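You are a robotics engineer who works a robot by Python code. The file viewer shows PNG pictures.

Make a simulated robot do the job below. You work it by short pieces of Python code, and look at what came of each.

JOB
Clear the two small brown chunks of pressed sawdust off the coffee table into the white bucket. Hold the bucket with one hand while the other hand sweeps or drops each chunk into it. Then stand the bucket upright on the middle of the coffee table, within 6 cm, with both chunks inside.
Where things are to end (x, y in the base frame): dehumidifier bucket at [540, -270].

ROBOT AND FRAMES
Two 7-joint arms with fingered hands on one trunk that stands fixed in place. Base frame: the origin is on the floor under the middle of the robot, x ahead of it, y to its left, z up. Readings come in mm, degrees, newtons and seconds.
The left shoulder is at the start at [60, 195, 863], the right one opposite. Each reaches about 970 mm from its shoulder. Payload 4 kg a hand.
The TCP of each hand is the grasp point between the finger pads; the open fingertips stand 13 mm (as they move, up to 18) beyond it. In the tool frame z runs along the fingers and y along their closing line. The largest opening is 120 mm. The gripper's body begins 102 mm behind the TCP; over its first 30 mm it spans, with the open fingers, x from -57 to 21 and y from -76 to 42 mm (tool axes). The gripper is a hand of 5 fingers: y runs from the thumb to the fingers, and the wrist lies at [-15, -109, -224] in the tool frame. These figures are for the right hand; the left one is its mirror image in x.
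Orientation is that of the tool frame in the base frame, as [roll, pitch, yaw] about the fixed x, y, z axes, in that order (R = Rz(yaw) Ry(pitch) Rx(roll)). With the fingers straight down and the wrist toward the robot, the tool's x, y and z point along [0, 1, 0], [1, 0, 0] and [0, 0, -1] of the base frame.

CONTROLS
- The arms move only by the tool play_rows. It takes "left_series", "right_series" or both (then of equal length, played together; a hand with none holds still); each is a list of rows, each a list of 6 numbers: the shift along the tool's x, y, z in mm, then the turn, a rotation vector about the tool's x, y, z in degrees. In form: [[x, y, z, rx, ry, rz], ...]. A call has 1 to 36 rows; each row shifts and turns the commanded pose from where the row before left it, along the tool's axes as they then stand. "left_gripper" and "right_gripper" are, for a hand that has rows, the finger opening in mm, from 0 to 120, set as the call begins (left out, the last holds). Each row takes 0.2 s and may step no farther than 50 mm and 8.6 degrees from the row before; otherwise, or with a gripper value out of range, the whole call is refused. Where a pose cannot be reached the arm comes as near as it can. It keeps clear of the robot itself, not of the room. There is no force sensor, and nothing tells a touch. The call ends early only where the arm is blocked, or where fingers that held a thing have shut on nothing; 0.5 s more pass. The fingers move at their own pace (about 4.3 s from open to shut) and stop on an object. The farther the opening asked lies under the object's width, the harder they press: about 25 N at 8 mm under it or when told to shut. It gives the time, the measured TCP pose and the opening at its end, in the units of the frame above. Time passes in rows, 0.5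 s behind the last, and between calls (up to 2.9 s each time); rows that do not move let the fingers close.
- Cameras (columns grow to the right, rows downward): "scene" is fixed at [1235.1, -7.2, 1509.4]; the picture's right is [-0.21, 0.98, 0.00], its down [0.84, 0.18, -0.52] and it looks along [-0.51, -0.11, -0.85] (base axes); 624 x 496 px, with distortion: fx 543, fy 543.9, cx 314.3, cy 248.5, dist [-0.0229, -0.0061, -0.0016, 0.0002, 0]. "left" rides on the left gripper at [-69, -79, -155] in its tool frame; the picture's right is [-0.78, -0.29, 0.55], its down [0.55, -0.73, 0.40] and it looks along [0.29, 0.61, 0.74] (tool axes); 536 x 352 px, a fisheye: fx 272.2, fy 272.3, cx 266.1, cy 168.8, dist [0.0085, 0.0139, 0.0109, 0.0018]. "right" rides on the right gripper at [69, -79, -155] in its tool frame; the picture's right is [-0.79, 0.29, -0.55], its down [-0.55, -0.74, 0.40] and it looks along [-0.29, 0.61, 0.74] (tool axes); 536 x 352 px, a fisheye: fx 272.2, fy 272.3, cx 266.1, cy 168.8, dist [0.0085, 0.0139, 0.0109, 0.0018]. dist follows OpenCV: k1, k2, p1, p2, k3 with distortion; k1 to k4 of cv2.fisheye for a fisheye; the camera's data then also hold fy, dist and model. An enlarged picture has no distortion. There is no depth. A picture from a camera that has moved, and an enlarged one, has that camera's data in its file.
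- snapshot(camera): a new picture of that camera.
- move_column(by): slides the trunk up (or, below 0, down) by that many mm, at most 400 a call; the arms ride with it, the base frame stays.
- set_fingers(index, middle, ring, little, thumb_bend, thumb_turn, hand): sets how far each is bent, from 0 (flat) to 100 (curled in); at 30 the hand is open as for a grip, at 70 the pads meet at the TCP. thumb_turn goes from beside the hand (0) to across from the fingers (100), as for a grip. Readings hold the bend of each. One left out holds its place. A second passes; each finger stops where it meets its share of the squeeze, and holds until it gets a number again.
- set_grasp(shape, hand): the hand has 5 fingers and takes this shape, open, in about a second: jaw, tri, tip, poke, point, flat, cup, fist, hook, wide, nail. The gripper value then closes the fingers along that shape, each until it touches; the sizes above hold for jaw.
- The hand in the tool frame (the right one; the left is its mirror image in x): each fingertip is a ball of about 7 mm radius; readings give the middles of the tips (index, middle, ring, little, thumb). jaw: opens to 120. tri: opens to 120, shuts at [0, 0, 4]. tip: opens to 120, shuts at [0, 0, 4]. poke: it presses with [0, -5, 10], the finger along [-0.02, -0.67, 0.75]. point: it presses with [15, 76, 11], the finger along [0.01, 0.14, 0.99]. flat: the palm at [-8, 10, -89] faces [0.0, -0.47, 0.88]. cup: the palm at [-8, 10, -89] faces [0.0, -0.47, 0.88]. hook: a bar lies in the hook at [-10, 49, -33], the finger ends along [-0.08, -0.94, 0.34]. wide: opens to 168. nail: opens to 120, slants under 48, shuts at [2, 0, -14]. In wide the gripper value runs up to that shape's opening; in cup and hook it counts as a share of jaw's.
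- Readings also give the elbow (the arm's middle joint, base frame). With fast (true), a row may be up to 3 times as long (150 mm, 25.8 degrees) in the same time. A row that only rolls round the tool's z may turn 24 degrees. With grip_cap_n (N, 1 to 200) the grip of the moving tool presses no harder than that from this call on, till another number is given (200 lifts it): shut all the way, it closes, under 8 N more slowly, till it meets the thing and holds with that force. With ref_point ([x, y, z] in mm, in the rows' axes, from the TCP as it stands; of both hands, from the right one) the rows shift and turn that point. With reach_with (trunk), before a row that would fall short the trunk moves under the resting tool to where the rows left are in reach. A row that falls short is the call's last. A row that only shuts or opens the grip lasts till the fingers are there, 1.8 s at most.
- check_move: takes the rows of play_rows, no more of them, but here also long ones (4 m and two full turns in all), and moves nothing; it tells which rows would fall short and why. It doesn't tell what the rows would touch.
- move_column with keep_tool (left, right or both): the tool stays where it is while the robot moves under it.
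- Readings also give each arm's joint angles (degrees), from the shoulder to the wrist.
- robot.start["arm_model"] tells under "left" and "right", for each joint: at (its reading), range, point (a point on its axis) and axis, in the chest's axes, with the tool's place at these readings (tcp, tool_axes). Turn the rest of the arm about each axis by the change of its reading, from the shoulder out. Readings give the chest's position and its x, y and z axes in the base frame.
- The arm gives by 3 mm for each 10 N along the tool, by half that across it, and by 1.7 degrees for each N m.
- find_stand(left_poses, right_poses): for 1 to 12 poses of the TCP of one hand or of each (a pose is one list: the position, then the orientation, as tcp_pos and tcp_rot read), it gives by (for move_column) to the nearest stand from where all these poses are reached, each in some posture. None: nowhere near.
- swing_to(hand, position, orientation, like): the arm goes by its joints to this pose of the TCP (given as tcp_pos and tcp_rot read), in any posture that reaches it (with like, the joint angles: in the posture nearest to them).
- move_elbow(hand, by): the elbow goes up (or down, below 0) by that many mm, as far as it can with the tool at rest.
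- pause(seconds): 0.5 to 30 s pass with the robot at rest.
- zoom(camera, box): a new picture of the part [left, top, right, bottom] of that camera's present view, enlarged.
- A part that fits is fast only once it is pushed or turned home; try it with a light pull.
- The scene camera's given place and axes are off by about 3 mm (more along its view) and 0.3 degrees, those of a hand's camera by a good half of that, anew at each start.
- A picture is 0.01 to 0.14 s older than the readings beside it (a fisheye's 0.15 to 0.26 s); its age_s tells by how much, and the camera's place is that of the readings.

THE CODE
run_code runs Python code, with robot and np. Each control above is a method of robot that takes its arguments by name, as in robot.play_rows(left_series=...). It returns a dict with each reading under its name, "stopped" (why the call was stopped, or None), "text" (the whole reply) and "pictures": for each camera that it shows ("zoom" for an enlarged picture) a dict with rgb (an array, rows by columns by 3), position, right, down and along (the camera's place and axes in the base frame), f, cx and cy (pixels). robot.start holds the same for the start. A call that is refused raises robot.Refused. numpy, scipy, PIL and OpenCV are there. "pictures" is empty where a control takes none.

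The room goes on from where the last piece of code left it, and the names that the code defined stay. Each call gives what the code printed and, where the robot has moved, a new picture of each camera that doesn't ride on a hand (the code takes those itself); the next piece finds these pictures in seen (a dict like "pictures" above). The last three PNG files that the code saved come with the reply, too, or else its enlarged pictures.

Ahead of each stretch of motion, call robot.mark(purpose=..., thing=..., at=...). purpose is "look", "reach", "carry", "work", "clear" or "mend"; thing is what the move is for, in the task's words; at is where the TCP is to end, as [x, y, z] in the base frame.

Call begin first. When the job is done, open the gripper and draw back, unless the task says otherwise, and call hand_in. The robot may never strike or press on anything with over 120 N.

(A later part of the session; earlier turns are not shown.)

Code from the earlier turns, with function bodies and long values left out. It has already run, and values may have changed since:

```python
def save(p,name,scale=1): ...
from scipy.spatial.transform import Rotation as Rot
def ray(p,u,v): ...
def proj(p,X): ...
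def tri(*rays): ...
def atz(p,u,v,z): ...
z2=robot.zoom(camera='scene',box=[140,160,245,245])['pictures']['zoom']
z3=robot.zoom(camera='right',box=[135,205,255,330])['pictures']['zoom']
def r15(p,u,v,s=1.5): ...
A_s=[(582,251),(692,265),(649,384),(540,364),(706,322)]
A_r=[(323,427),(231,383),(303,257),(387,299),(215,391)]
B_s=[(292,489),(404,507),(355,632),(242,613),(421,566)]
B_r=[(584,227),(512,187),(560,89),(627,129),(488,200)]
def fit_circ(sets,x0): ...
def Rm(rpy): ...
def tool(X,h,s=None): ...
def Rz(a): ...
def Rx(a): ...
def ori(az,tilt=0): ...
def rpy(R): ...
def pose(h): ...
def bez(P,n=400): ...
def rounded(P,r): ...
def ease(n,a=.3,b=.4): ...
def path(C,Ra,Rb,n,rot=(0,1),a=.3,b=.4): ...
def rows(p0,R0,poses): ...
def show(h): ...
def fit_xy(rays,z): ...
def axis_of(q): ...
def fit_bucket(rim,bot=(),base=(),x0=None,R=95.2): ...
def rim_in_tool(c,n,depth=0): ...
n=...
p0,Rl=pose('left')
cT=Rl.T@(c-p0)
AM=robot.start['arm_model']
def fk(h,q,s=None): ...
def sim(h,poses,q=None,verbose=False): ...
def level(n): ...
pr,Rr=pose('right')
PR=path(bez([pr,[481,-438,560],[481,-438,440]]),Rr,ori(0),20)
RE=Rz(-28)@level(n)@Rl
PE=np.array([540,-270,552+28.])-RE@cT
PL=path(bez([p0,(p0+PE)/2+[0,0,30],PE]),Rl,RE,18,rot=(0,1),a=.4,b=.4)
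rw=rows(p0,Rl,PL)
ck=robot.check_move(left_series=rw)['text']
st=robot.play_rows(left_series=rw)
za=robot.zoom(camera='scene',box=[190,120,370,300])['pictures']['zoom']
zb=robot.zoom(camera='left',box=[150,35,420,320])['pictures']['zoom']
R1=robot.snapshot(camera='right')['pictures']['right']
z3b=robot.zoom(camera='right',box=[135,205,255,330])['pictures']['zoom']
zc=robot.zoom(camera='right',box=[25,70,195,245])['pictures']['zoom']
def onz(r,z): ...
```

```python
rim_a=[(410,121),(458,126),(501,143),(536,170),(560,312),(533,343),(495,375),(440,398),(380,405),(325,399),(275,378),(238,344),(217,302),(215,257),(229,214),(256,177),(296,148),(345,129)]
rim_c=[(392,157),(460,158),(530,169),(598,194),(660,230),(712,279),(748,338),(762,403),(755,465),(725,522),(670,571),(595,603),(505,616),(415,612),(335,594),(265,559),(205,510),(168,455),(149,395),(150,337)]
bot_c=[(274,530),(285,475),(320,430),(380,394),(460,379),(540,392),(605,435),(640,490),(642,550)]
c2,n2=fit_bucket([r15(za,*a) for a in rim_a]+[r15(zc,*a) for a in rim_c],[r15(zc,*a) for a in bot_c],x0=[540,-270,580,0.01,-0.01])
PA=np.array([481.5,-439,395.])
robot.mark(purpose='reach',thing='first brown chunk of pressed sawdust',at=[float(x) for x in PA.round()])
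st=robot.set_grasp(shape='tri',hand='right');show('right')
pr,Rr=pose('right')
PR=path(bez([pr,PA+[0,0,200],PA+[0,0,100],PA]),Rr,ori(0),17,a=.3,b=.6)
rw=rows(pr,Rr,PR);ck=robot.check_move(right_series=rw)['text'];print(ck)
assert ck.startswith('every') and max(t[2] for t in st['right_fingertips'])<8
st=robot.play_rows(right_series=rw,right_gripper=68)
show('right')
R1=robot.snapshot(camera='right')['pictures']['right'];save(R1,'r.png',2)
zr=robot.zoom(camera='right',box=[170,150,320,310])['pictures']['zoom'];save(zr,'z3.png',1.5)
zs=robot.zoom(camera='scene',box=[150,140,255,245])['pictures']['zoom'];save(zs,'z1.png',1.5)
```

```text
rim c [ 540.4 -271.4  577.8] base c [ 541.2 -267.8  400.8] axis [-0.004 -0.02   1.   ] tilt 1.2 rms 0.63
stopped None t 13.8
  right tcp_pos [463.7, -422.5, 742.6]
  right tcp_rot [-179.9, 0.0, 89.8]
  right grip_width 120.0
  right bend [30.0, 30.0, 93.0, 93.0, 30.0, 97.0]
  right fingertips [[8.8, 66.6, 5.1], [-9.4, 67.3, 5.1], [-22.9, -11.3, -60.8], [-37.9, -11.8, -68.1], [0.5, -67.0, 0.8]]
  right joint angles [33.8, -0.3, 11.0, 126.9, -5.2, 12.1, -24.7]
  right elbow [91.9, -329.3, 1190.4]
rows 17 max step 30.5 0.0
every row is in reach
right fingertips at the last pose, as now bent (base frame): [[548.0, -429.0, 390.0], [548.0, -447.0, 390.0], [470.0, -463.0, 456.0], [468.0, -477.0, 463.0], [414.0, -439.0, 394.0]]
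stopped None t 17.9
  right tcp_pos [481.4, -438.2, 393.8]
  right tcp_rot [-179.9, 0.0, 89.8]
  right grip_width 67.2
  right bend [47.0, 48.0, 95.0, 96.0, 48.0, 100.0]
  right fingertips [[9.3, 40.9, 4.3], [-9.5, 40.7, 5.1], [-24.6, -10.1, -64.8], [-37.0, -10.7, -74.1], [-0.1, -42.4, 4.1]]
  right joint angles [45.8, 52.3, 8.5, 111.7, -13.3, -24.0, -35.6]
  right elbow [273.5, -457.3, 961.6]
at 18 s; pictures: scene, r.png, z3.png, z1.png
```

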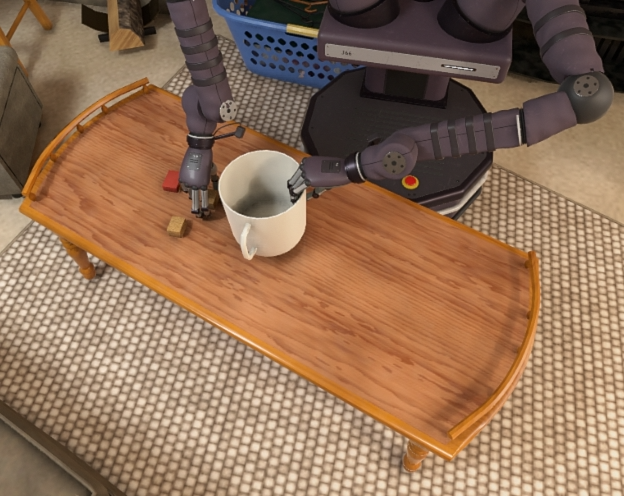

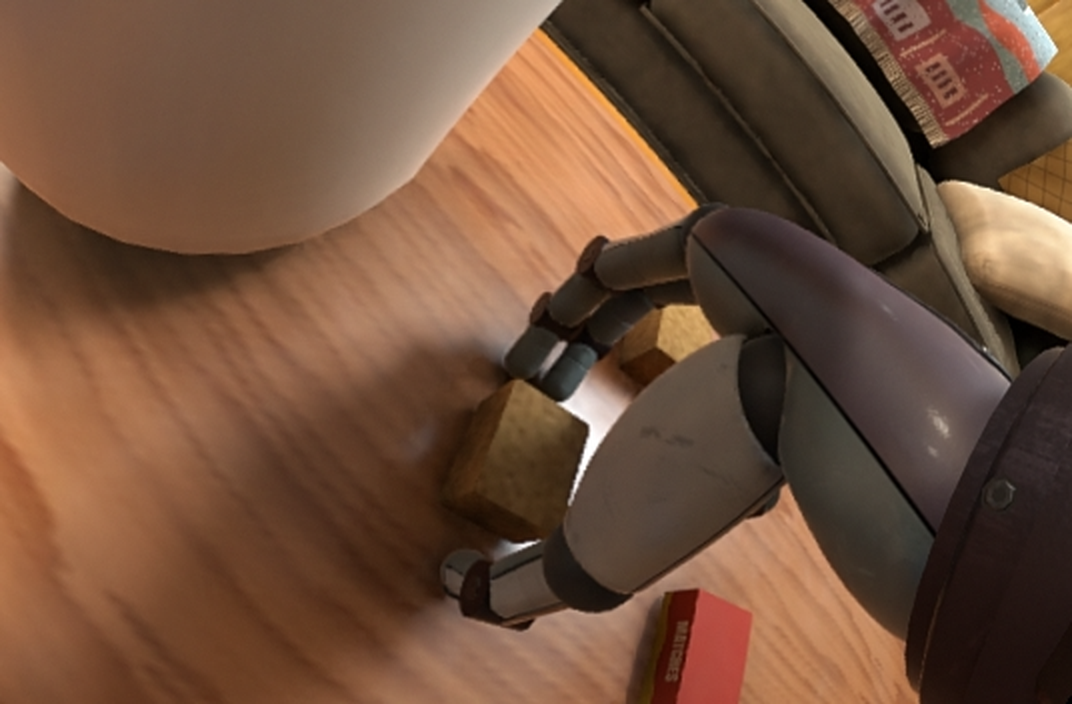

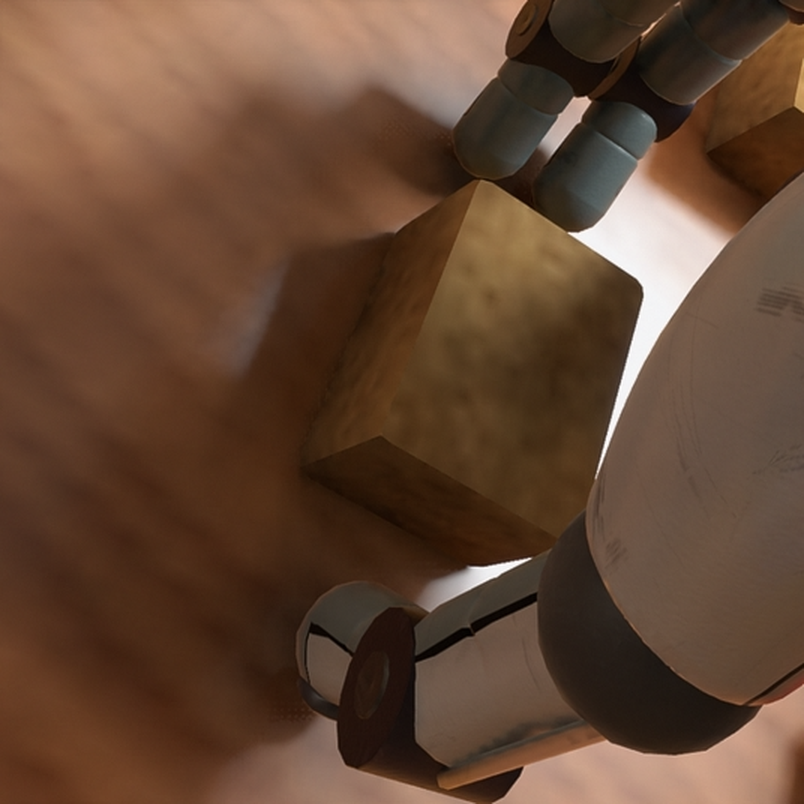

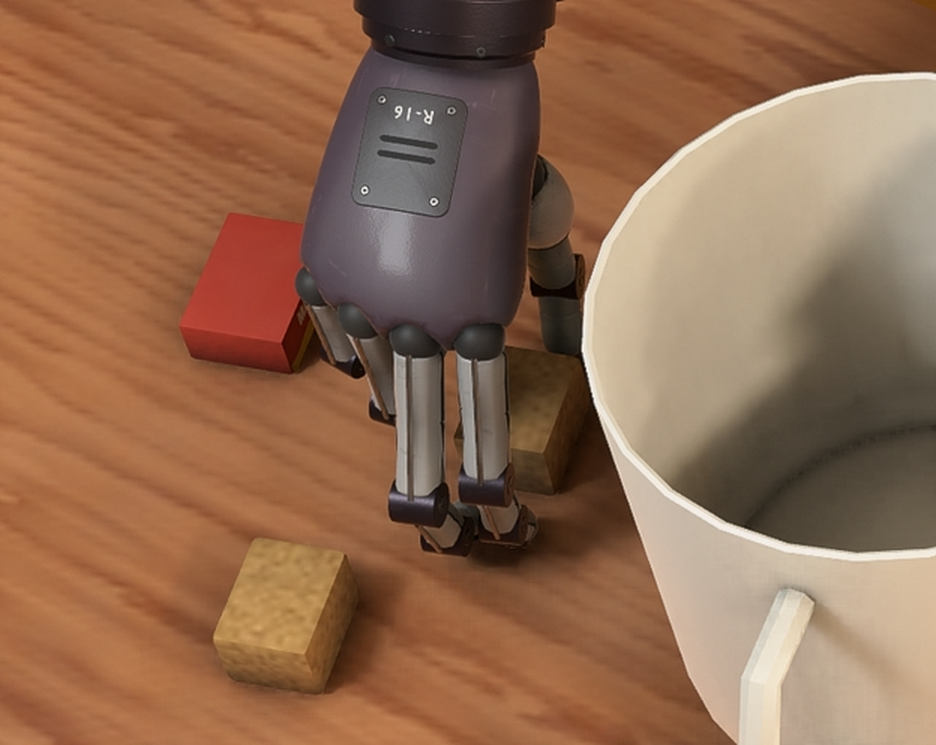

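```python
for a,b in (((480,179),(303,257)),((645,283),(387,299)),((381,435),(231,383)),((304,466),(215,391))):
    X,e=tri(r15(zr,*a),r15(z3,*b));print(X.round(1),e,tool(onz(r15(zr,*a),403.5 if a[0]!=304 else 375.5),'right').round(1))
for a,b in (((480,179),A_s[2]),((645,283),A_s[3]),((381,435),A_s[1]),((304,466),A_s[4])):
    X,e=tri(r15(zr,*a),r15(z2,*b));print(X.round(1),e)
```

```text
[ 501.6 -425.4  409. ] [0.2, 0.2] [10.5 23.8 -9.7]
[ 501.2 -457.   410.8] [0.3, 0.3] [-23.5  24.8  -9.7]
[ 458.4 -424.8  411.3] [0.2, 0.2] [ 10.1 -20.1  -9.7]
[ 458.  -424.8  388.2] [0.0, 0.0] [  9.  -19.1  18.3]
[ 503.2 -424.5  405.6] [2.3, 2.3]
[ 503.3 -456.8  407. ] [2.4, 2.4]
[ 460.1 -424.8  406. ] [2.1, 2.1]
[ 460.7 -425.1  379.2] [2.6, 2.6]
at 18 s; pictures: none, as the robot has not moved
```

```python
pr,Rr=pose('right')
print((proj(zr,[pr+Rr@np.array(t) for t in st['right_fingertips']])*1.5).round())
robot.mark(purpose='reach',thing='first brown chunk of pressed sawdust',at=[481.,-442.,394.])
st=robot.play_rows(right_series=[[-2,0.3,0,0,0,0],[-2,0.3,0,0,0,0]]+[[0]*6]*4,right_gripper=0,grip_cap_n=10)
show('right')
zr=robot.zoom(camera='right',box=[170,150,320,310])['pictures']['zoom'];save(zr,'z3.png',1.5)
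```

```text
[[ 473.  133.]
 [ 554.  193.]
 [ 884.  409.]
 [1026.  450.]
 [ 335.  641.]]
stopped None t 19.8
  right tcp_pos [482.5, -441.8, 394.0]
  right tcp_rot [-179.9, 0.0, 89.9]
  right grip_width 39.3
  right bend [63.0, 64.0, 95.0, 96.0, 49.0, 100.0]
  right fingertips [[9.3, 16.4, 5.6], [-9.4, 15.9, 5.0], [-24.6, -10.1, -64.8], [-37.0, -10.7, -74.1], [1.2, -41.3, 4.3]]
  right joint angles [46.1, 52.3, 8.7, 111.3, -13.8, -23.5, -35.4]
  right elbow [272.0, -456.5, 963.8]
at 20 s; pictures: scene, z3.png
```

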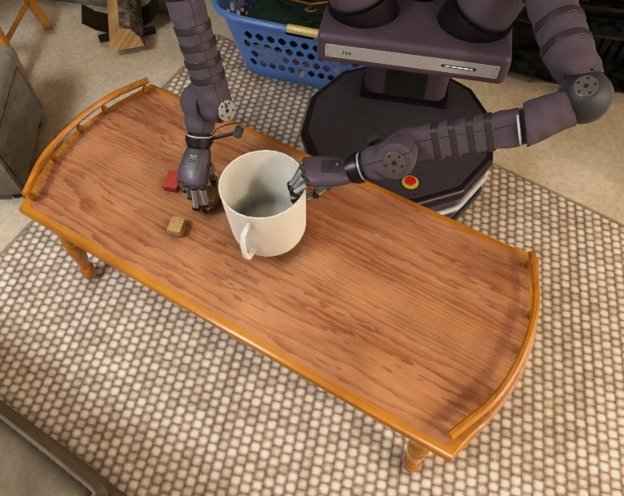

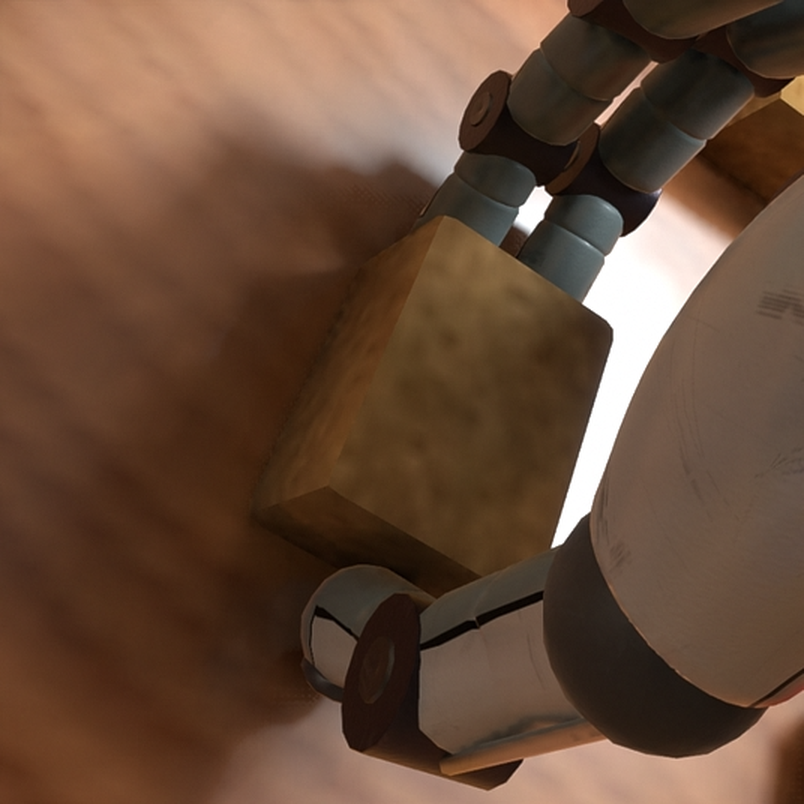

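```python
o=robot.zoom(camera='right',box=[170,150,320,310]);zr=o['pictures']['zoom'];save(zr,'z3.png',1.5);print({k:v for k,v in o.items() if k!='pictures'})
zs=robot.zoom(camera='scene',box=[150,140,255,245])['pictures']['zoom'];save(zs,'z1.png',1.5)
zl=robot.zoom(camera='left',box=[300,70,420,190])['pictures']['zoom'];save(zl,'z2.png',1.5)
```

```text
{'stopped': None, 'text': '2.95 times; it has an f, cx and cy of its own', '2.95 times; it has an f, cx and cy of its own': ''}
at 20 s; pictures: z3.png, z1.png, z2.png
```

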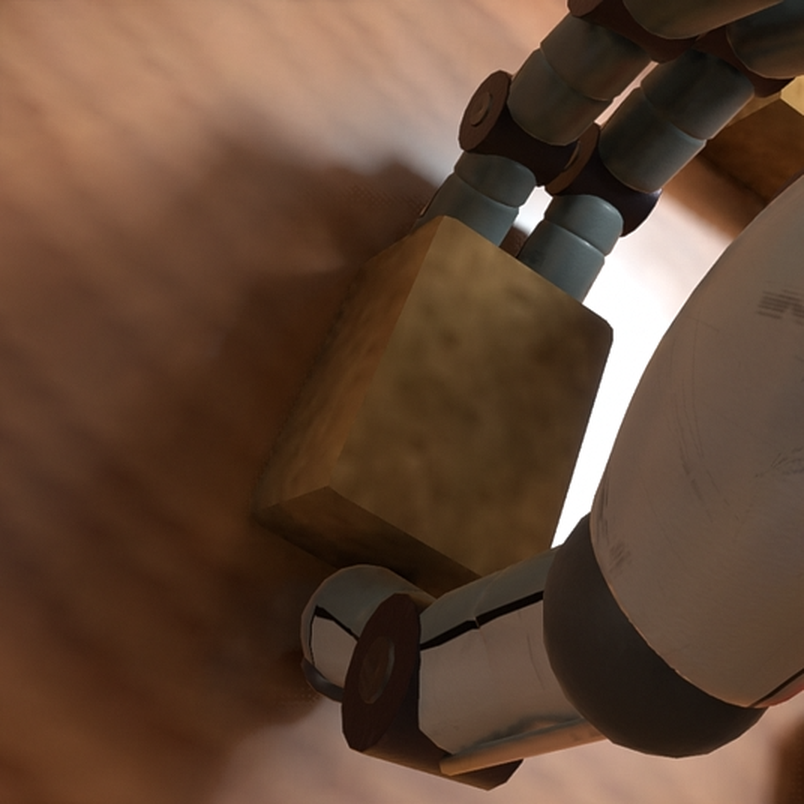

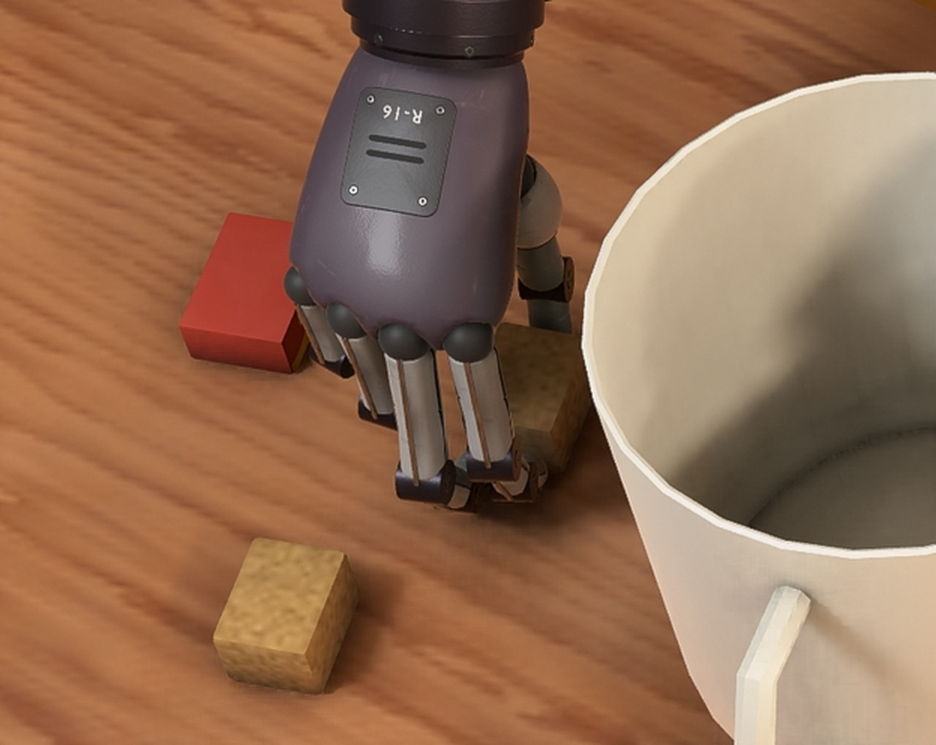

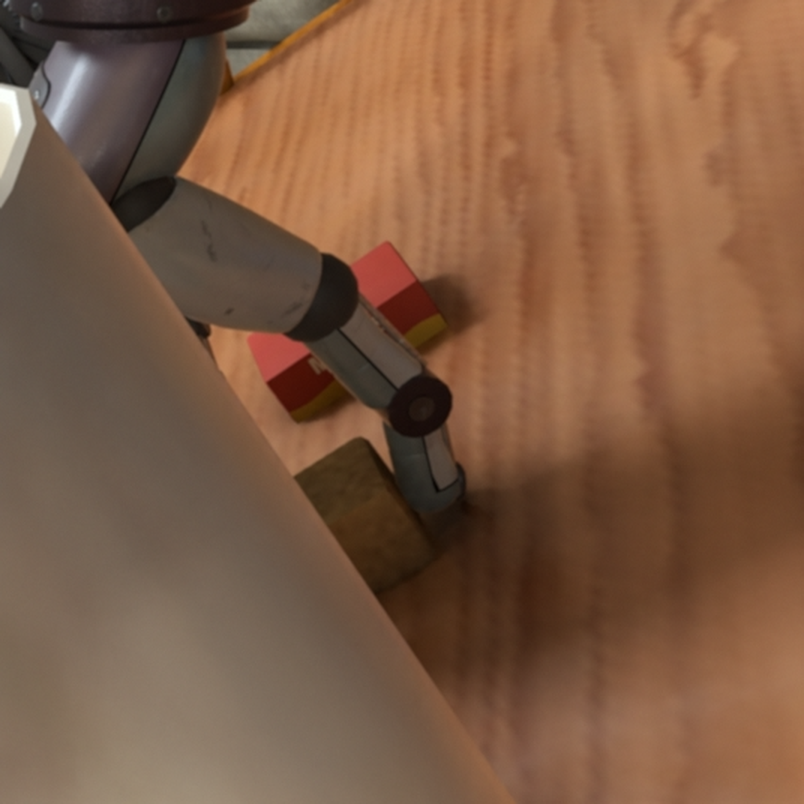

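```python
def seg(a,b,r,n=6): return [list(np.array(a)*(1-t)+np.array(b)*t)+[r] for t in np.linspace(0,1,n)]
HR=np.array(seg((11,32,-97),(10,55,-45),10)+seg((10,55,-45),(9,42,5),10)+seg((-10,35,-95),(-10,62,-42),10)+seg((-10,62,-42),(-9,42,5),10)
  +seg((-30,32,-97),(-27,15,-35),10)+seg((-48,25,-103),(-42,10,-45),10)+seg((10,-24,-110),(3,-45,-55),17)+seg((3,-45,-55),(0,-44,4),11)
  +seg((0,20,-105),(0,-50,-150),24)+seg((-35,15,-110),(-25,-50,-150),24)+seg((-15,-60,-160),(-15,-109,-224),45)+[[69,-79,-155,25],[0,-12,3,31]])
HL=np.array(seg((-11,32,-97),(-9,30,-40),11)+seg((10,35,-95),(10,36,-36),11)+seg((30,32,-97),(28,33,-40),11)+seg((48,25,-103),(44,33,-55),11)
  +seg((-9,30,-40),(-6,-3,4),8)+seg((10,36,-36),(9,-3,3),8)+seg((0,20,-105),(0,-50,-150),24)+seg((35,15,-110),(25,-50,-150),24)+seg((15,-60,-160),(15,-109,-224),45)+[[-69,-79,-155,25]])
def clear(poses,c):
    pl,Rl=pose('left');WL=HL[:,:3]@Rl.T+pl;out=[]
    for p,R in poses:
        W=HR[:,:3]@R.T+p;r=np.hypot(W[:,0]-c[0],W[:,1]-c[1]);zc_=np.clip(W[:,2],c[2]-177,c[2])
        db=np.hypot(r-(93.5-.067*(c[2]-zc_)),W[:,2]-zc_)-HR[:,3]-1.5
        dl=np.linalg.norm(W[:,None]-WL[None],axis=2)-HR[:,3][:,None]-HL[:,3][None]
        out.append((int(db.min()),int(dl.min())))
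    return out
pr,Rr=pose('right')
PD=np.array([544,-276,518.]);RD=ori(18)
C=rounded([pr,[pr[0]-4,pr[1]-6,655],[PD[0],PD[1],665],PD],[85,75])
PR=path(C,Rr,RD,24,rot=(.25,.8),a=.25,b=.35)
print(clear(PR,c2));sim('right',PR,verbose=True)
rw=rows(pr,Rr,PR);print(robot.check_move(right_series=rw)['text'])
```

```text
[(51, 161), (51, 161), (50, 161), (55, 164), (57, 171), (58, 180), (58, 190), (59, 202), (59, 202), (59, 199), (60, 189), (55, 172), (49, 150), (47, 126), (53, 102), (58, 76), (53, 52), (40, 35), (30, 29), (22, 31), (16, 36), (15, 43), (15, 43), (14, 43)]
[[ 46.  52.   9. 111. -14. -24. -35.]
 [ 46.  51.   9. 112. -13. -23. -35.]
 [ 46.  50.   9. 113. -13. -23. -35.]
 [ 45.  47.   9. 115. -12. -22. -35.]
 [ 45.  43.   9. 117. -12. -20. -34.]
 [ 44.  39.   9. 119. -11. -18. -34.]
 [ 43.  35.  10. 120. -10. -16. -33.]
 [ 43.  31.  11. 122. -10. -13. -32.]
 [ 44.  26.  13. 123. -11. -10. -31.]
 [ 47.  22.  16. 124. -13.  -6. -30.]
 [ 49.  19.  21. 125. -14.  -2. -29.]
 [ 48.  16.  22. 125. -14.   1. -28.]
 [ 42.  14.  19. 126. -13.   2. -26.]
 [ 32.  14.  12. 127. -13.   2. -24.]
 [ 21.  15.   5. 127. -13.   1. -22.]
 [ 12.  16.  -1. 127. -12.   0. -21.]
 [  6.  19.  -5. 126. -11.  -2. -21.]
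 [  5.  23.  -5. 126. -10.  -5. -21.]
 [  6.  27.  -4. 126. -11.  -8. -22.]
 [  8.  30.  -4. 125. -12. -11. -22.]
 [  9.  33.  -3. 124. -13. -13. -23.]
 [ 10.  36.  -3. 124. -13. -15. -23.]
 [ 11.  38.  -3. 123. -13. -17. -23.]
 [ 11.  39.  -3. 123. -13. -18. -23.]
 [ 11.  39.  -3. 123. -13. -18. -24.]]
end [ 11.  39.  -3. 123. -13. -18. -24.] max dq [10.5  4.3  7.4  2.   1.8  3.9  2.2] elbow [ 308. -328. 1078.] wrist [ 445. -324.  742.]
rows 24 max step 28.3 1.8
every row is in reach
right fingertips at the last pose, as now bent (base frame): [[555.0, -263.0, 513.0], [560.0, -280.0, 514.0], [540.0, -302.0, 584.0], [543.0, -315.0, 593.0], [503.0, -288.0, 515.0]]
at 20 s; pictures: scene
```

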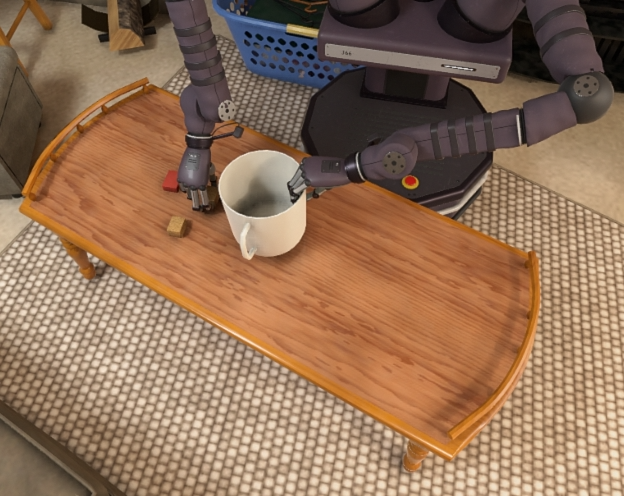

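```python
for tl,az,PD in((10,15,[546,-275,520.]),(14,15,[552,-275,520.]),(12,10,[548,-278,520.])):
    PD=np.array(PD);RD=ori(az,tl)
    C=rounded([pr,[pr[0]-2,pr[1]-4,648],[PD[0],PD[1],655],PD],[85,70])
    PR=path(C,Rr,RD,24,rot=(.1,.7),a=.25,b=.35)
    print(clear(PR,c2));Q=sim('right',PR);print(Q[:,5].round())
```

```text
[(51, 161), (51, 161), (50, 161), (56, 165), (57, 173), (56, 184), (54, 196), (54, 201), (54, 200), (53, 196), (54, 186), (47, 168), (39, 146), (36, 123), (43, 100), (51, 75), (48, 50), (41, 33), (33, 28), (28, 30), (24, 36), (22, 42), (21, 44), (21, 45)]
end [ 31.  40.  16. 126.  -6. -28. -39.] max dq [8.6 4.1 6.9 2.3 6.5 3.4 4.2] elbow [ 282. -395. 1054.] wrist [ 409. -327.  721.]
[-24. -23. -23. -22. -20. -19. -17. -15. -12. -10.  -8.  -7.  -7.  -8.
 -10. -11. -13. -16. -19. -22. -24. -26. -27. -28. -28.]
[(51, 161), (51, 161), (50, 161), (56, 165), (57, 174), (56, 185), (54, 198), (54, 201), (54, 200), (54, 196), (54, 185), (46, 168), (38, 145), (36, 122), (43, 99), (51, 75), (51, 51), (38, 34), (28, 29), (25, 31), (22, 37), (20, 43), (19, 45), (19, 46)]
end [ 38.  41.  22. 127.  -9. -32. -42.] max dq [7.2 4.2 6.9 2.4 6.7 3.1 4.9] elbow [ 273. -417. 1038.] wrist [ 402. -331.  711.]
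[-24. -23. -23. -22. -21. -19. -18. -16. -14. -12. -11. -10. -11. -12.
 -14. -16. -18. -20. -24. -26. -28. -30. -31. -32. -32.]
[(51, 161), (51, 161), (50, 161), (55, 165), (57, 172), (56, 183), (55, 194), (56, 201), (56, 200), (55, 196), (54, 186), (46, 169), (39, 147), (36, 124), (42, 100), (50, 76), (48, 52), (39, 35), (31, 30), (27, 32), (24, 38), (21, 44), (21, 47), (20, 47)]
end [ 32.  40.  17. 127.  -2. -33. -41.] max dq [7.1 4.3 5.1 2.4 6.7 3.5 4.3] elbow [ 283. -398. 1049.] wrist [ 400. -319.  716.]
[-24. -23. -23. -22. -21. -19. -18. -16. -14. -13. -11. -11. -11. -12.
 -14. -15. -18. -21. -24. -27. -30. -31. -32. -33. -33.]
at 20 s; pictures: none, as the robot has not moved
```

```python
rw=rows(pr,Rr,PR);ck=robot.check_move(right_series=rw)['text'];assert ck.startswith('every'),ck
robot.mark(purpose='carry',thing='first brown chunk of pressed sawdust',at=[float(x) for x in PD.round()])
st=robot.play_rows(right_series=rw)
show('right');show('left')
def looks():
    global za,zb,R1
    za=robot.zoom(camera='scene',box=[190,120,370,300])['pictures']['zoom'];save(za,'z1.png',1.5)
    zb=robot.zoom(camera='left',box=[150,35,420,320])['pictures']['zoom'];save(zb,'z2.png',1.5)
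    R1=robot.snapshot(camera='right')['pictures']['right'];save(R1,'r.png',2)
looks()
```

```text
rows 24 max step 27.2 1.4
stopped None t 25.4
  right tcp_pos [547.1, -277.1, 521.3]
  right tcp_rot [168.0, -0.2, 100.1]
  right grip_width 35.5
  right bend [62.0, 62.0, 100.0, 100.0, 54.0, 100.0]
  right fingertips [[8.5, 19.0, 5.6], [-8.7, 18.5, 4.6], [-25.7, -5.9, -77.9], [-37.3, -7.4, -83.1], [0.8, -36.4, 3.8]]
  right joint angles [33.2, 40.8, 17.8, 126.9, -2.1, -33.5, -41.4]
  right elbow [279.8, -401.2, 1047.5]
stopped None t 25.4
  left tcp_pos [514.9, -193.4, 522.8]
  left tcp_rot [153.5, -2.7, 7.2]
  left grip_width 0.1
  left bend [72.0, 72.0, 72.0, 68.0, 63.0, 100.0]
  left fingertips [[-5.0, -2.5, 3.1], [12.4, -3.1, 2.9], [27.1, -1.4, -0.8], [43.6, 13.1, -15.7], [-1.0, -15.7, 3.0]]
  left joint angles [31.0, 90.9, 46.1, 107.8, -140.1, 6.4, 28.6]
  left elbow [376.2, 333.0, 777.8]
at 25 s; pictures: scene, z1.png, z2.png, r.png
```

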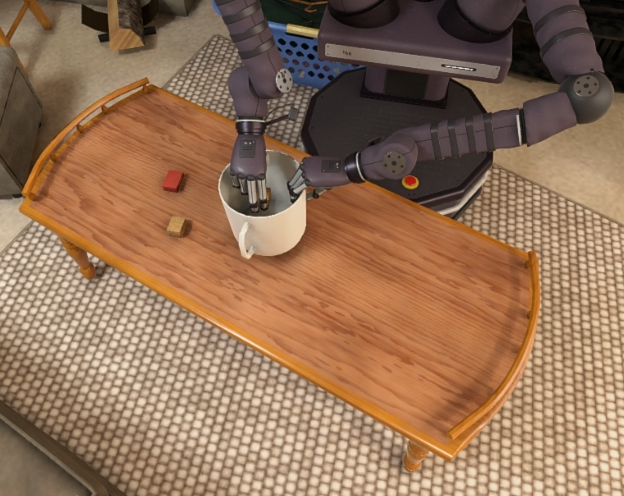

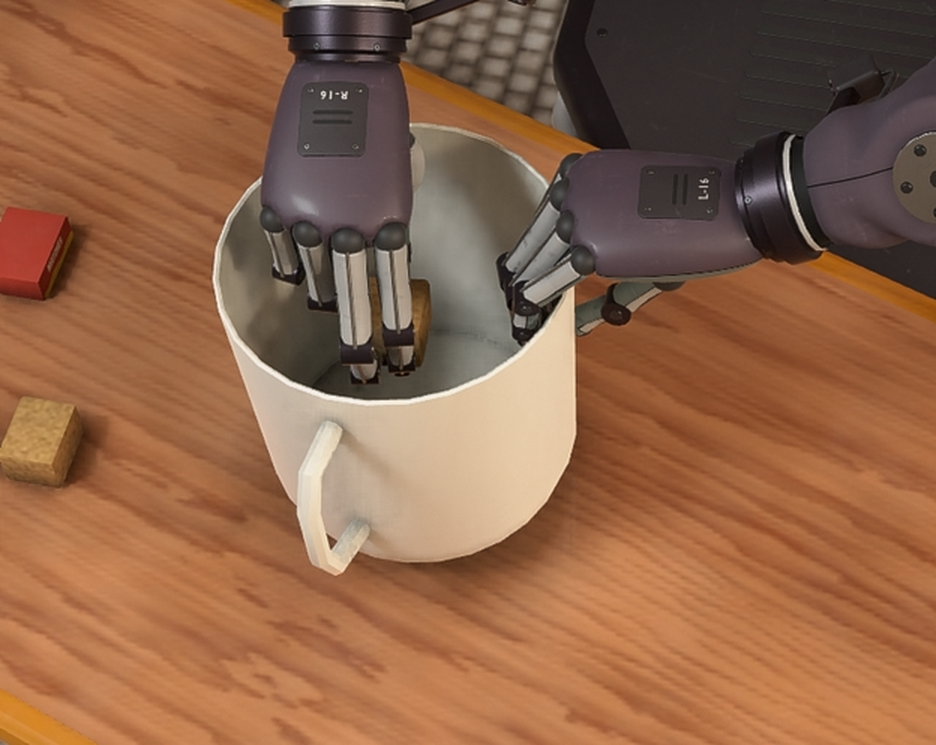

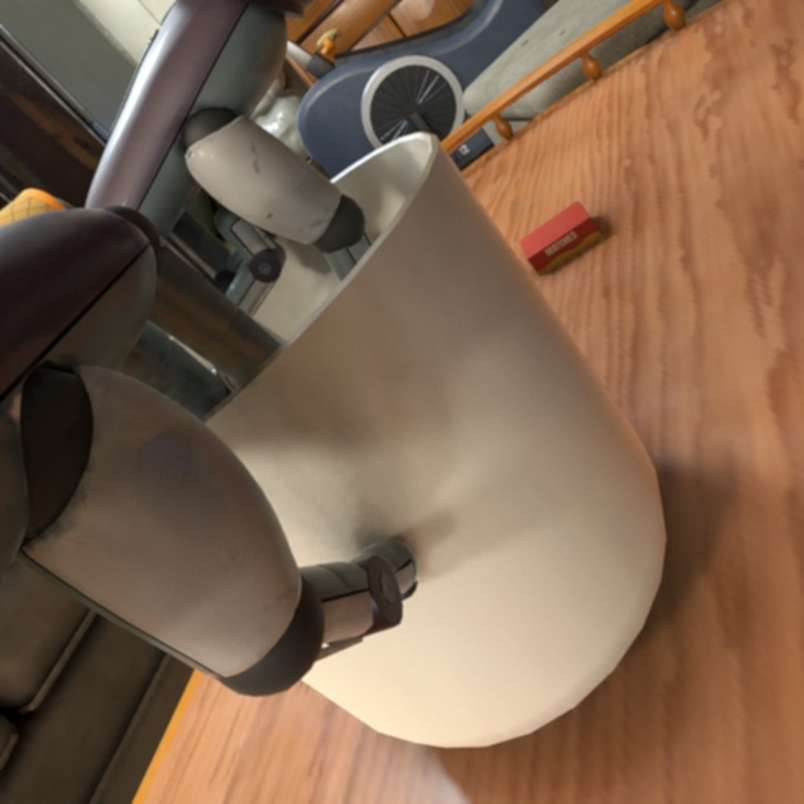

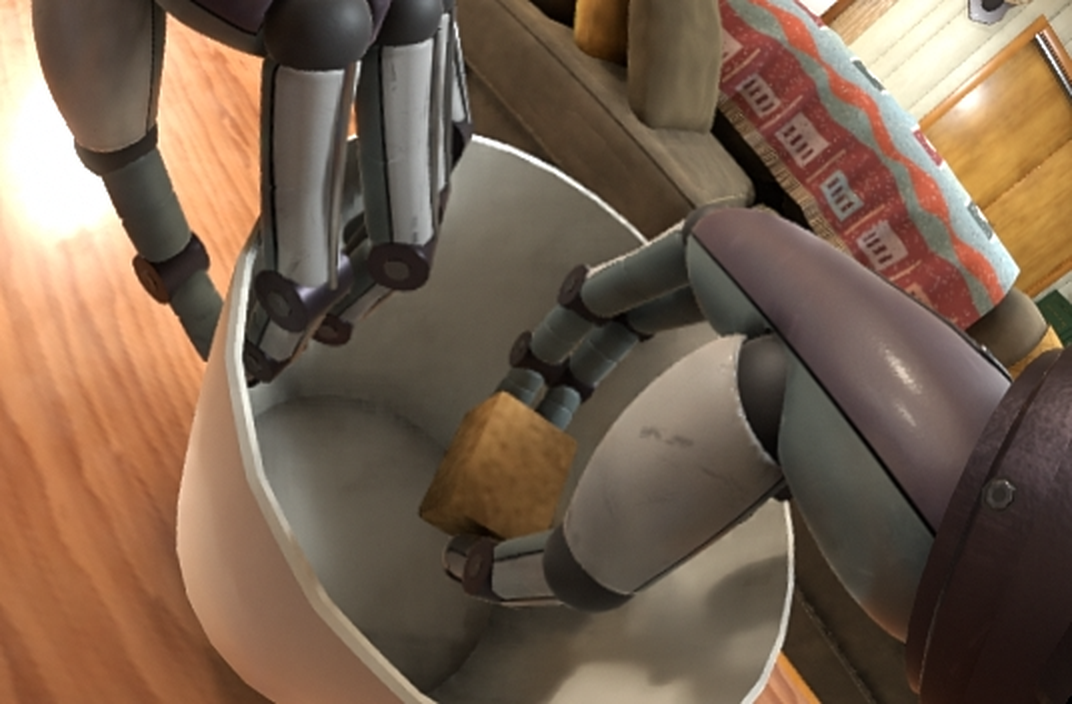

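```python
robot.mark(purpose='clear',thing='first brown chunk of pressed sawdust',at=[float(x) for x in PD.round()])
st=robot.play_rows(right_series=[[0]*6],right_gripper=66)
show('right')
R1=robot.snapshot(camera='right')['pictures']['right'];save(R1,'r.png',2)
pr,Rr=pose('right')
PB=np.array([580.5,-497,395.5])
C=rounded([pr,[pr[0],pr[1],650],[PB[0],PB[1]-3,645],PB],[70,100])
PR=path(C,Rr,ori(0),24,rot=(.4,.85),a=.2,b=.4)
print(clear(PR,c2));Q=sim('right',PR);print(Q[:,5].round())
rw=rows(pr,Rr,PR);print(robot.check_move(right_series=rw)['text'])
```

```text
stopped None t 26.8
  right tcp_pos [547.2, -277.0, 521.4]
  right tcp_rot [168.0, -0.2, 100.1]
  right grip_width 67.0
  right bend [48.0, 48.0, 95.0, 96.0, 47.0, 100.0]
  right fingertips [[8.6, 39.8, 5.1], [-9.0, 39.7, 4.7], [-24.3, -10.2, -65.4], [-37.8, -11.5, -73.5], [-0.2, -41.4, 4.1]]
  right joint angles [33.2, 40.8, 17.8, 126.9, -2.1, -33.5, -41.4]
  right elbow [279.8, -401.2, 1047.5]
[(22, 44), (24, 38), (28, 31), (33, 30), (46, 43), (50, 69), (41, 97), (33, 123), (35, 149), (47, 176), (64, 202), (80, 224), (92, 240), (100, 241), (105, 231), (99, 217), (78, 205), (61, 195), (48, 189), (42, 185), (42, 185), (42, 185), (43, 185), (43, 185)]
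end [ 43.  58.   9.  90. -22.  -8. -25.] max dq [7.6 4.6 5.5 4.1 6.7 4.5 3.3] elbow [ 298. -448.  933.] wrist [ 472. -512.  619.]
[-34. -33. -31. -29. -26. -22. -18. -14. -12.  -9.  -6.  -3.  -0.   1.
   0.  -1.  -3.  -5.  -6.  -6.  -7.  -8.  -8.  -8.  -8.]
rows 24 max step 28.7 1.9
every row is in reach
right fingertips at the last pose, as now bent (base frame): [[621.0, -490.0, 391.0], [621.0, -508.0, 391.0], [570.0, -523.0, 462.0], [569.0, -536.0, 470.0], [539.0, -499.0, 392.0]]
at 27 s; pictures: scene, r.png
```

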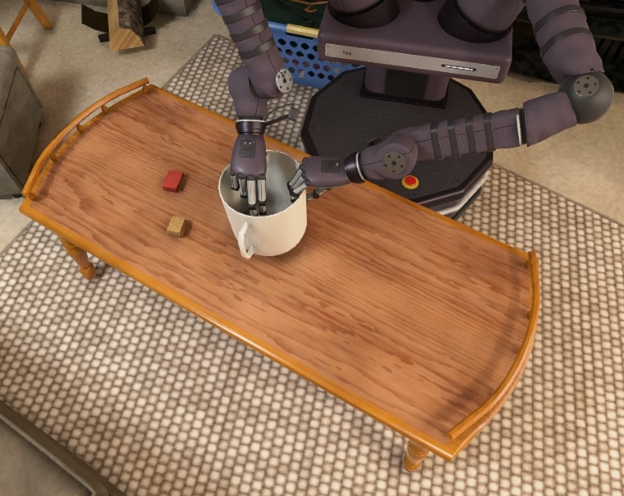

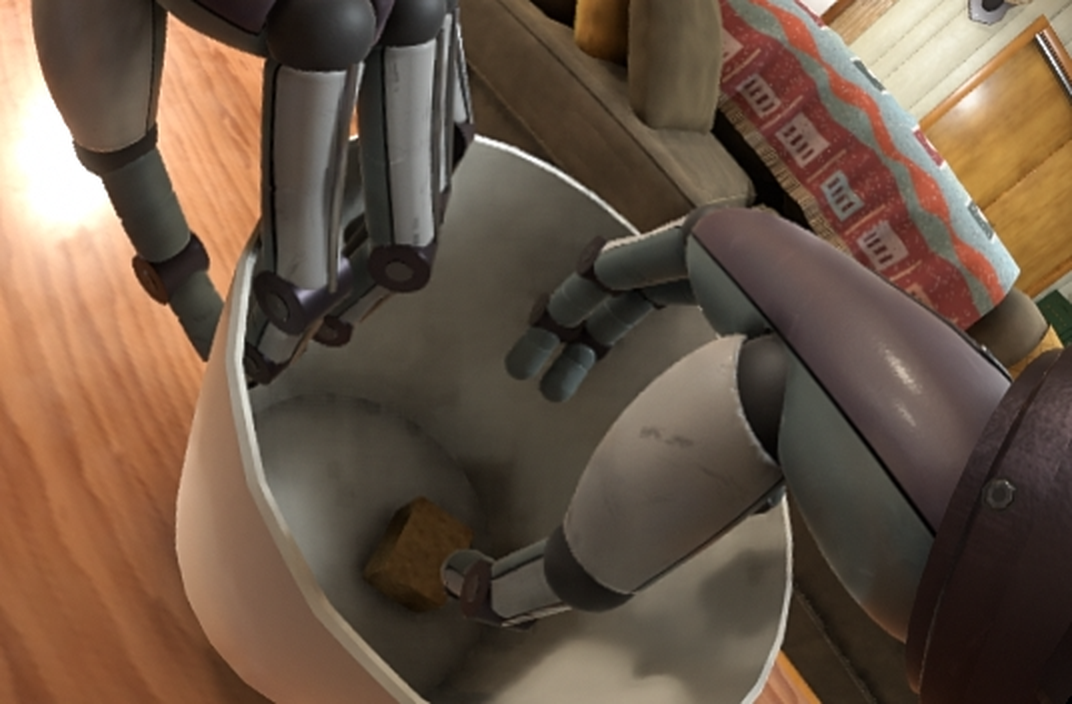

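```python
def sch(n,a,b):
    t=np.clip((np.arange(1,n+1)/n-a)/(b-a),0,1);return t*t*(3-2*t)
PR=[(p,ori(10*(1-u),12*(1-v))) for (p,_),u,v in zip(PR,sch(24,.25,.7),sch(24,.5,.88))]
cl=clear(PR,c2);print(cl);Q=sim('right',PR);print(Q[:,5].round())
assert np.min(cl)>18
rw=rows(pr,Rr,PR);ck=robot.check_move(right_series=rw)['text'];assert ck.startswith('every'),ck
robot.mark(purpose='reach',thing='second brown chunk of pressed sawdust',at=[float(x) for x in PB.round()])
st=robot.play_rows(right_series=rw)
show('right')
R1=robot.snapshot(camera='right')['pictures']['right'];save(R1,'r.png',2)
zr=robot.zoom(camera='right',box=[170,150,320,310])['pictures']['zoom'];save(zr,'z3.png',1.5)
za=robot.zoom(camera='scene',box=[130,120,330,300])['pictures']['zoom'];save(za,'z1.png',1.5)
```

```text
[(22, 44), (24, 38), (28, 31), (33, 30), (46, 43), (50, 69), (41, 97), (33, 123), (34, 149), (47, 176), (63, 201), (79, 223), (91, 234), (99, 231), (105, 222), (92, 209), (73, 199), (58, 192), (47, 188), (42, 185), (42, 185), (42, 185), (43, 185), (43, 185)]
end [ 44.  59.  11.  89. -18.  -7. -30.] max dq [6.  4.6 4.4 3.2 5.3 4.5 3. ] elbow [ 295. -451.  931.] wrist [ 472. -512.  619.]
[-34. -33. -32. -30. -26. -22. -18. -15. -12. -11.  -9.  -7.  -6.  -7.
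  -7.  -8.  -8.  -8.  -8.  -7.  -7.  -7.  -7.  -7.  -7.]
rows 24 max step 28.7 2.0
stopped None t 32.0
  right tcp_pos [581.1, -498.8, 395.7]
  right tcp_rot [179.7, 0.1, 90.3]
  right grip_width 66.7
  right bend [48.0, 48.0, 95.0, 96.0, 48.0, 100.0]
  right fingertips [[8.6, 39.8, 5.1], [-9.0, 39.7, 4.7], [-24.3, -10.2, -65.4], [-37.8, -11.5, -73.5], [-0.1, -41.0, 4.0]]
  right joint angles [44.2, 58.9, 10.4, 89.1, -20.5, -8.3, -27.8]
  right elbow [295.4, -452.5, 930.0]
at 32 s; pictures: scene, r.png, z3.png, z1.png
```

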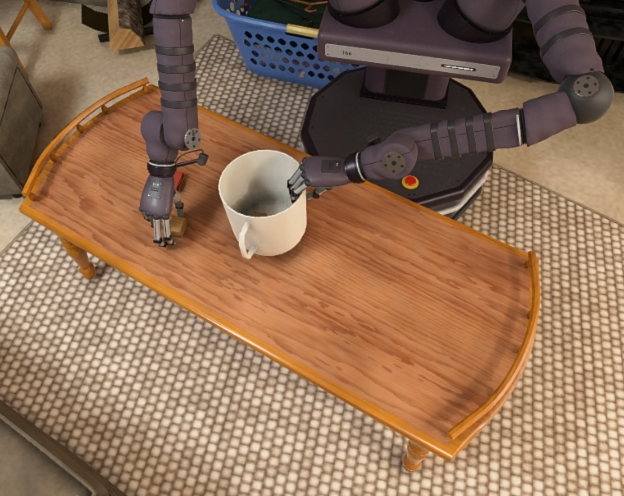

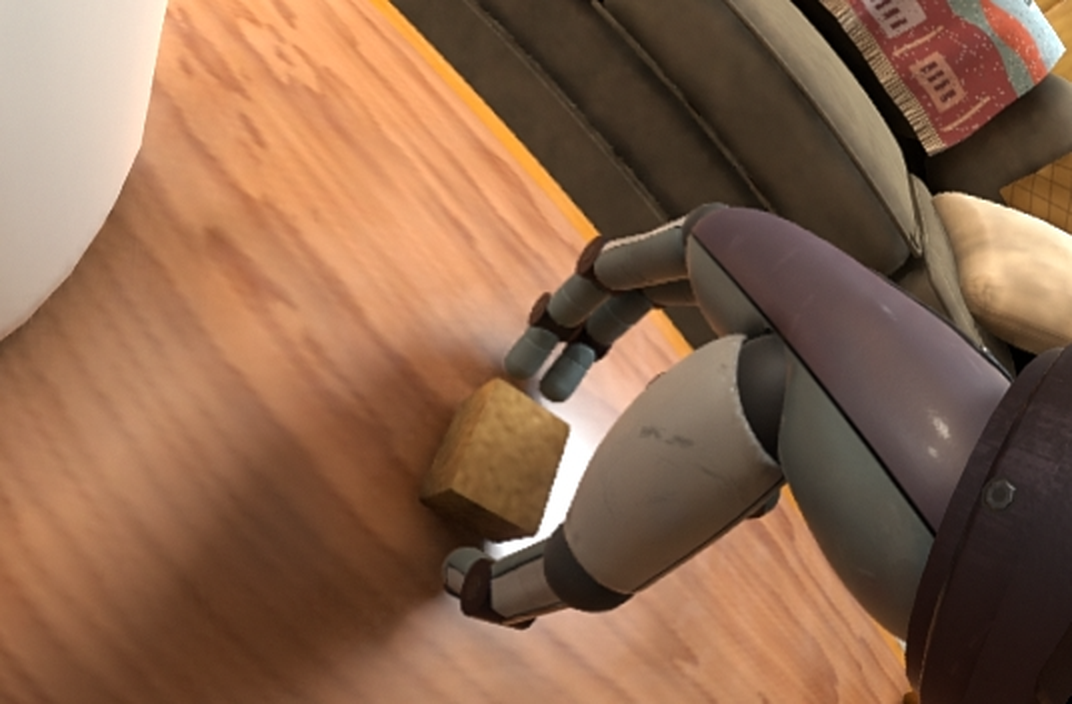

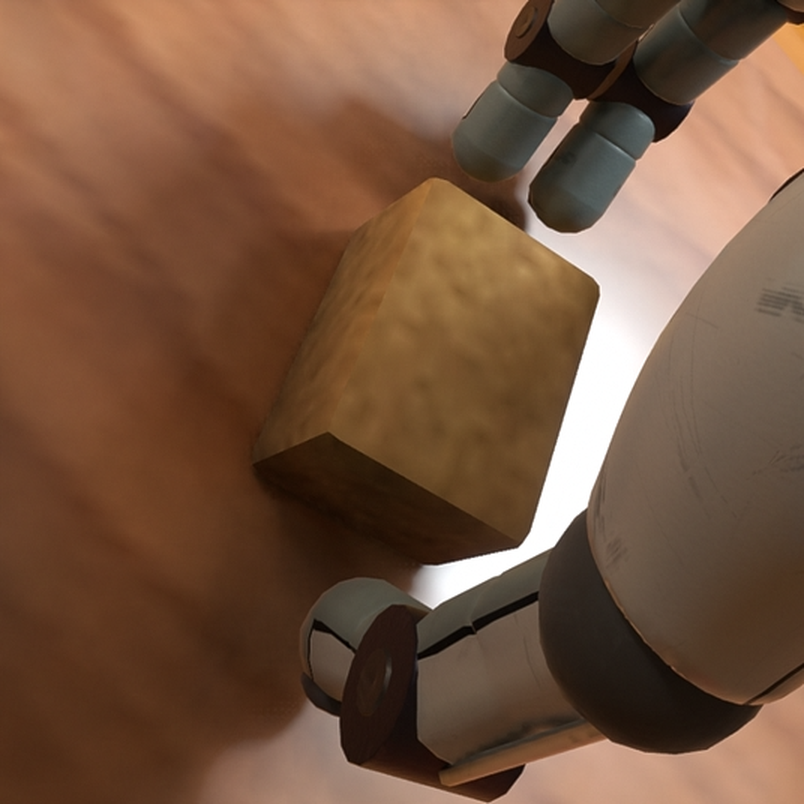

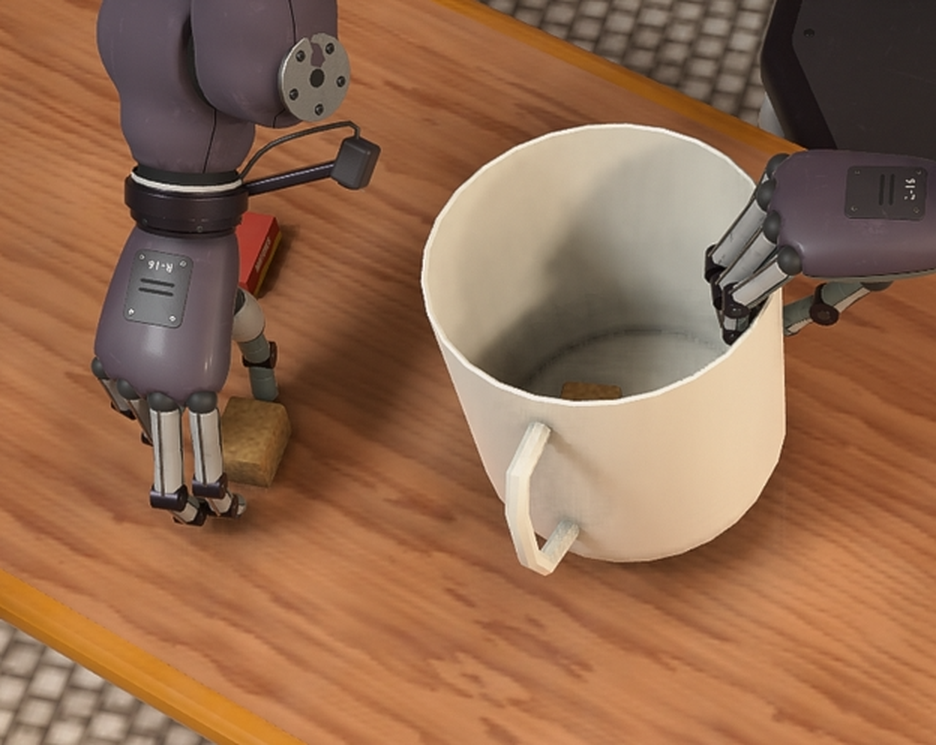

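```python
print('first chunk',onz(r15(za,592,392),437).round())
st=robot.play_rows(right_series=[[0]*6]*5,right_gripper=0,grip_cap_n=10)
show('right')
zr=robot.zoom(camera='right',box=[170,150,320,310])['pictures']['zoom'];save(zr,'z3.png',1.5)
pr,Rr=pose('right')
PD=np.array([551,-270,521.])
C=rounded([pr,[pr[0],pr[1]-3,645],[PD[0],PD[1]-6,652],PD],[100,70])
PR=path(C,Rr,Rr,24,a=.25,b=.35)
PR=[(p,ori(12*u,12*v)) for (p,_),u,v in zip(PR,sch(24,.3,.72),sch(24,.1,.48))]
cl=clear(PR,c2);print(cl);Q=sim('right',PR);print(Q[:,5].round())
rw=rows(pr,Rr,PR);print(robot.check_move(right_series=rw)['text'])
```

```text
first chunk [ 532. -291.  437.]
stopped None t 35.1
  right tcp_pos [581.3, -498.9, 396.0]
  right tcp_rot [179.7, 0.2, 90.3]
  right grip_width 35.7
  right bend [62.0, 62.0, 100.0, 100.0, 53.0, 100.0]
  right fingertips [[8.8, 18.1, 4.6], [-8.8, 19.1, 4.7], [-23.9, -7.6, -78.4], [-37.1, -8.1, -82.8], [0.2, -36.3, 3.7]]
  right joint angles [44.1, 58.9, 10.3, 89.1, -20.5, -8.3, -27.8]
  right elbow [295.0, -451.7, 929.6]
[(44, 187), (43, 186), (43, 187), (49, 189), (62, 195), (80, 204), (102, 215), (105, 227), (98, 233), (89, 233), (75, 216), (58, 192), (42, 166), (34, 140), (36, 114), (46, 87), (54, 59), (40, 37), (29, 26), (25, 26), (22, 31), (19, 37), (18, 40), (18, 40)]
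end [ 31.  40.  16. 127.  -4. -33. -40.] max dq [5.7 4.  4.  3.5 4.8 4.1 2.8] elbow [ 287. -393. 1051.] wrist [ 405. -316.  717.]
[ -8.  -8.  -7.  -7.  -6.  -7.  -7.  -7.  -7.  -7.  -7.  -7.  -8. -10.
 -11. -13. -15. -18. -23. -26. -28. -30. -32. -32. -33.]
rows 24 max step 29.1 1.9
every row is in reach
right fingertips at the last pose, as now bent (base frame): [[569.0, -257.0, 520.0], [573.0, -274.0, 520.0], [534.0, -298.0, 596.0], [535.0, -311.0, 600.0], [518.0, -277.0, 509.0]]
at 35 s; pictures: scene, z3.png
```

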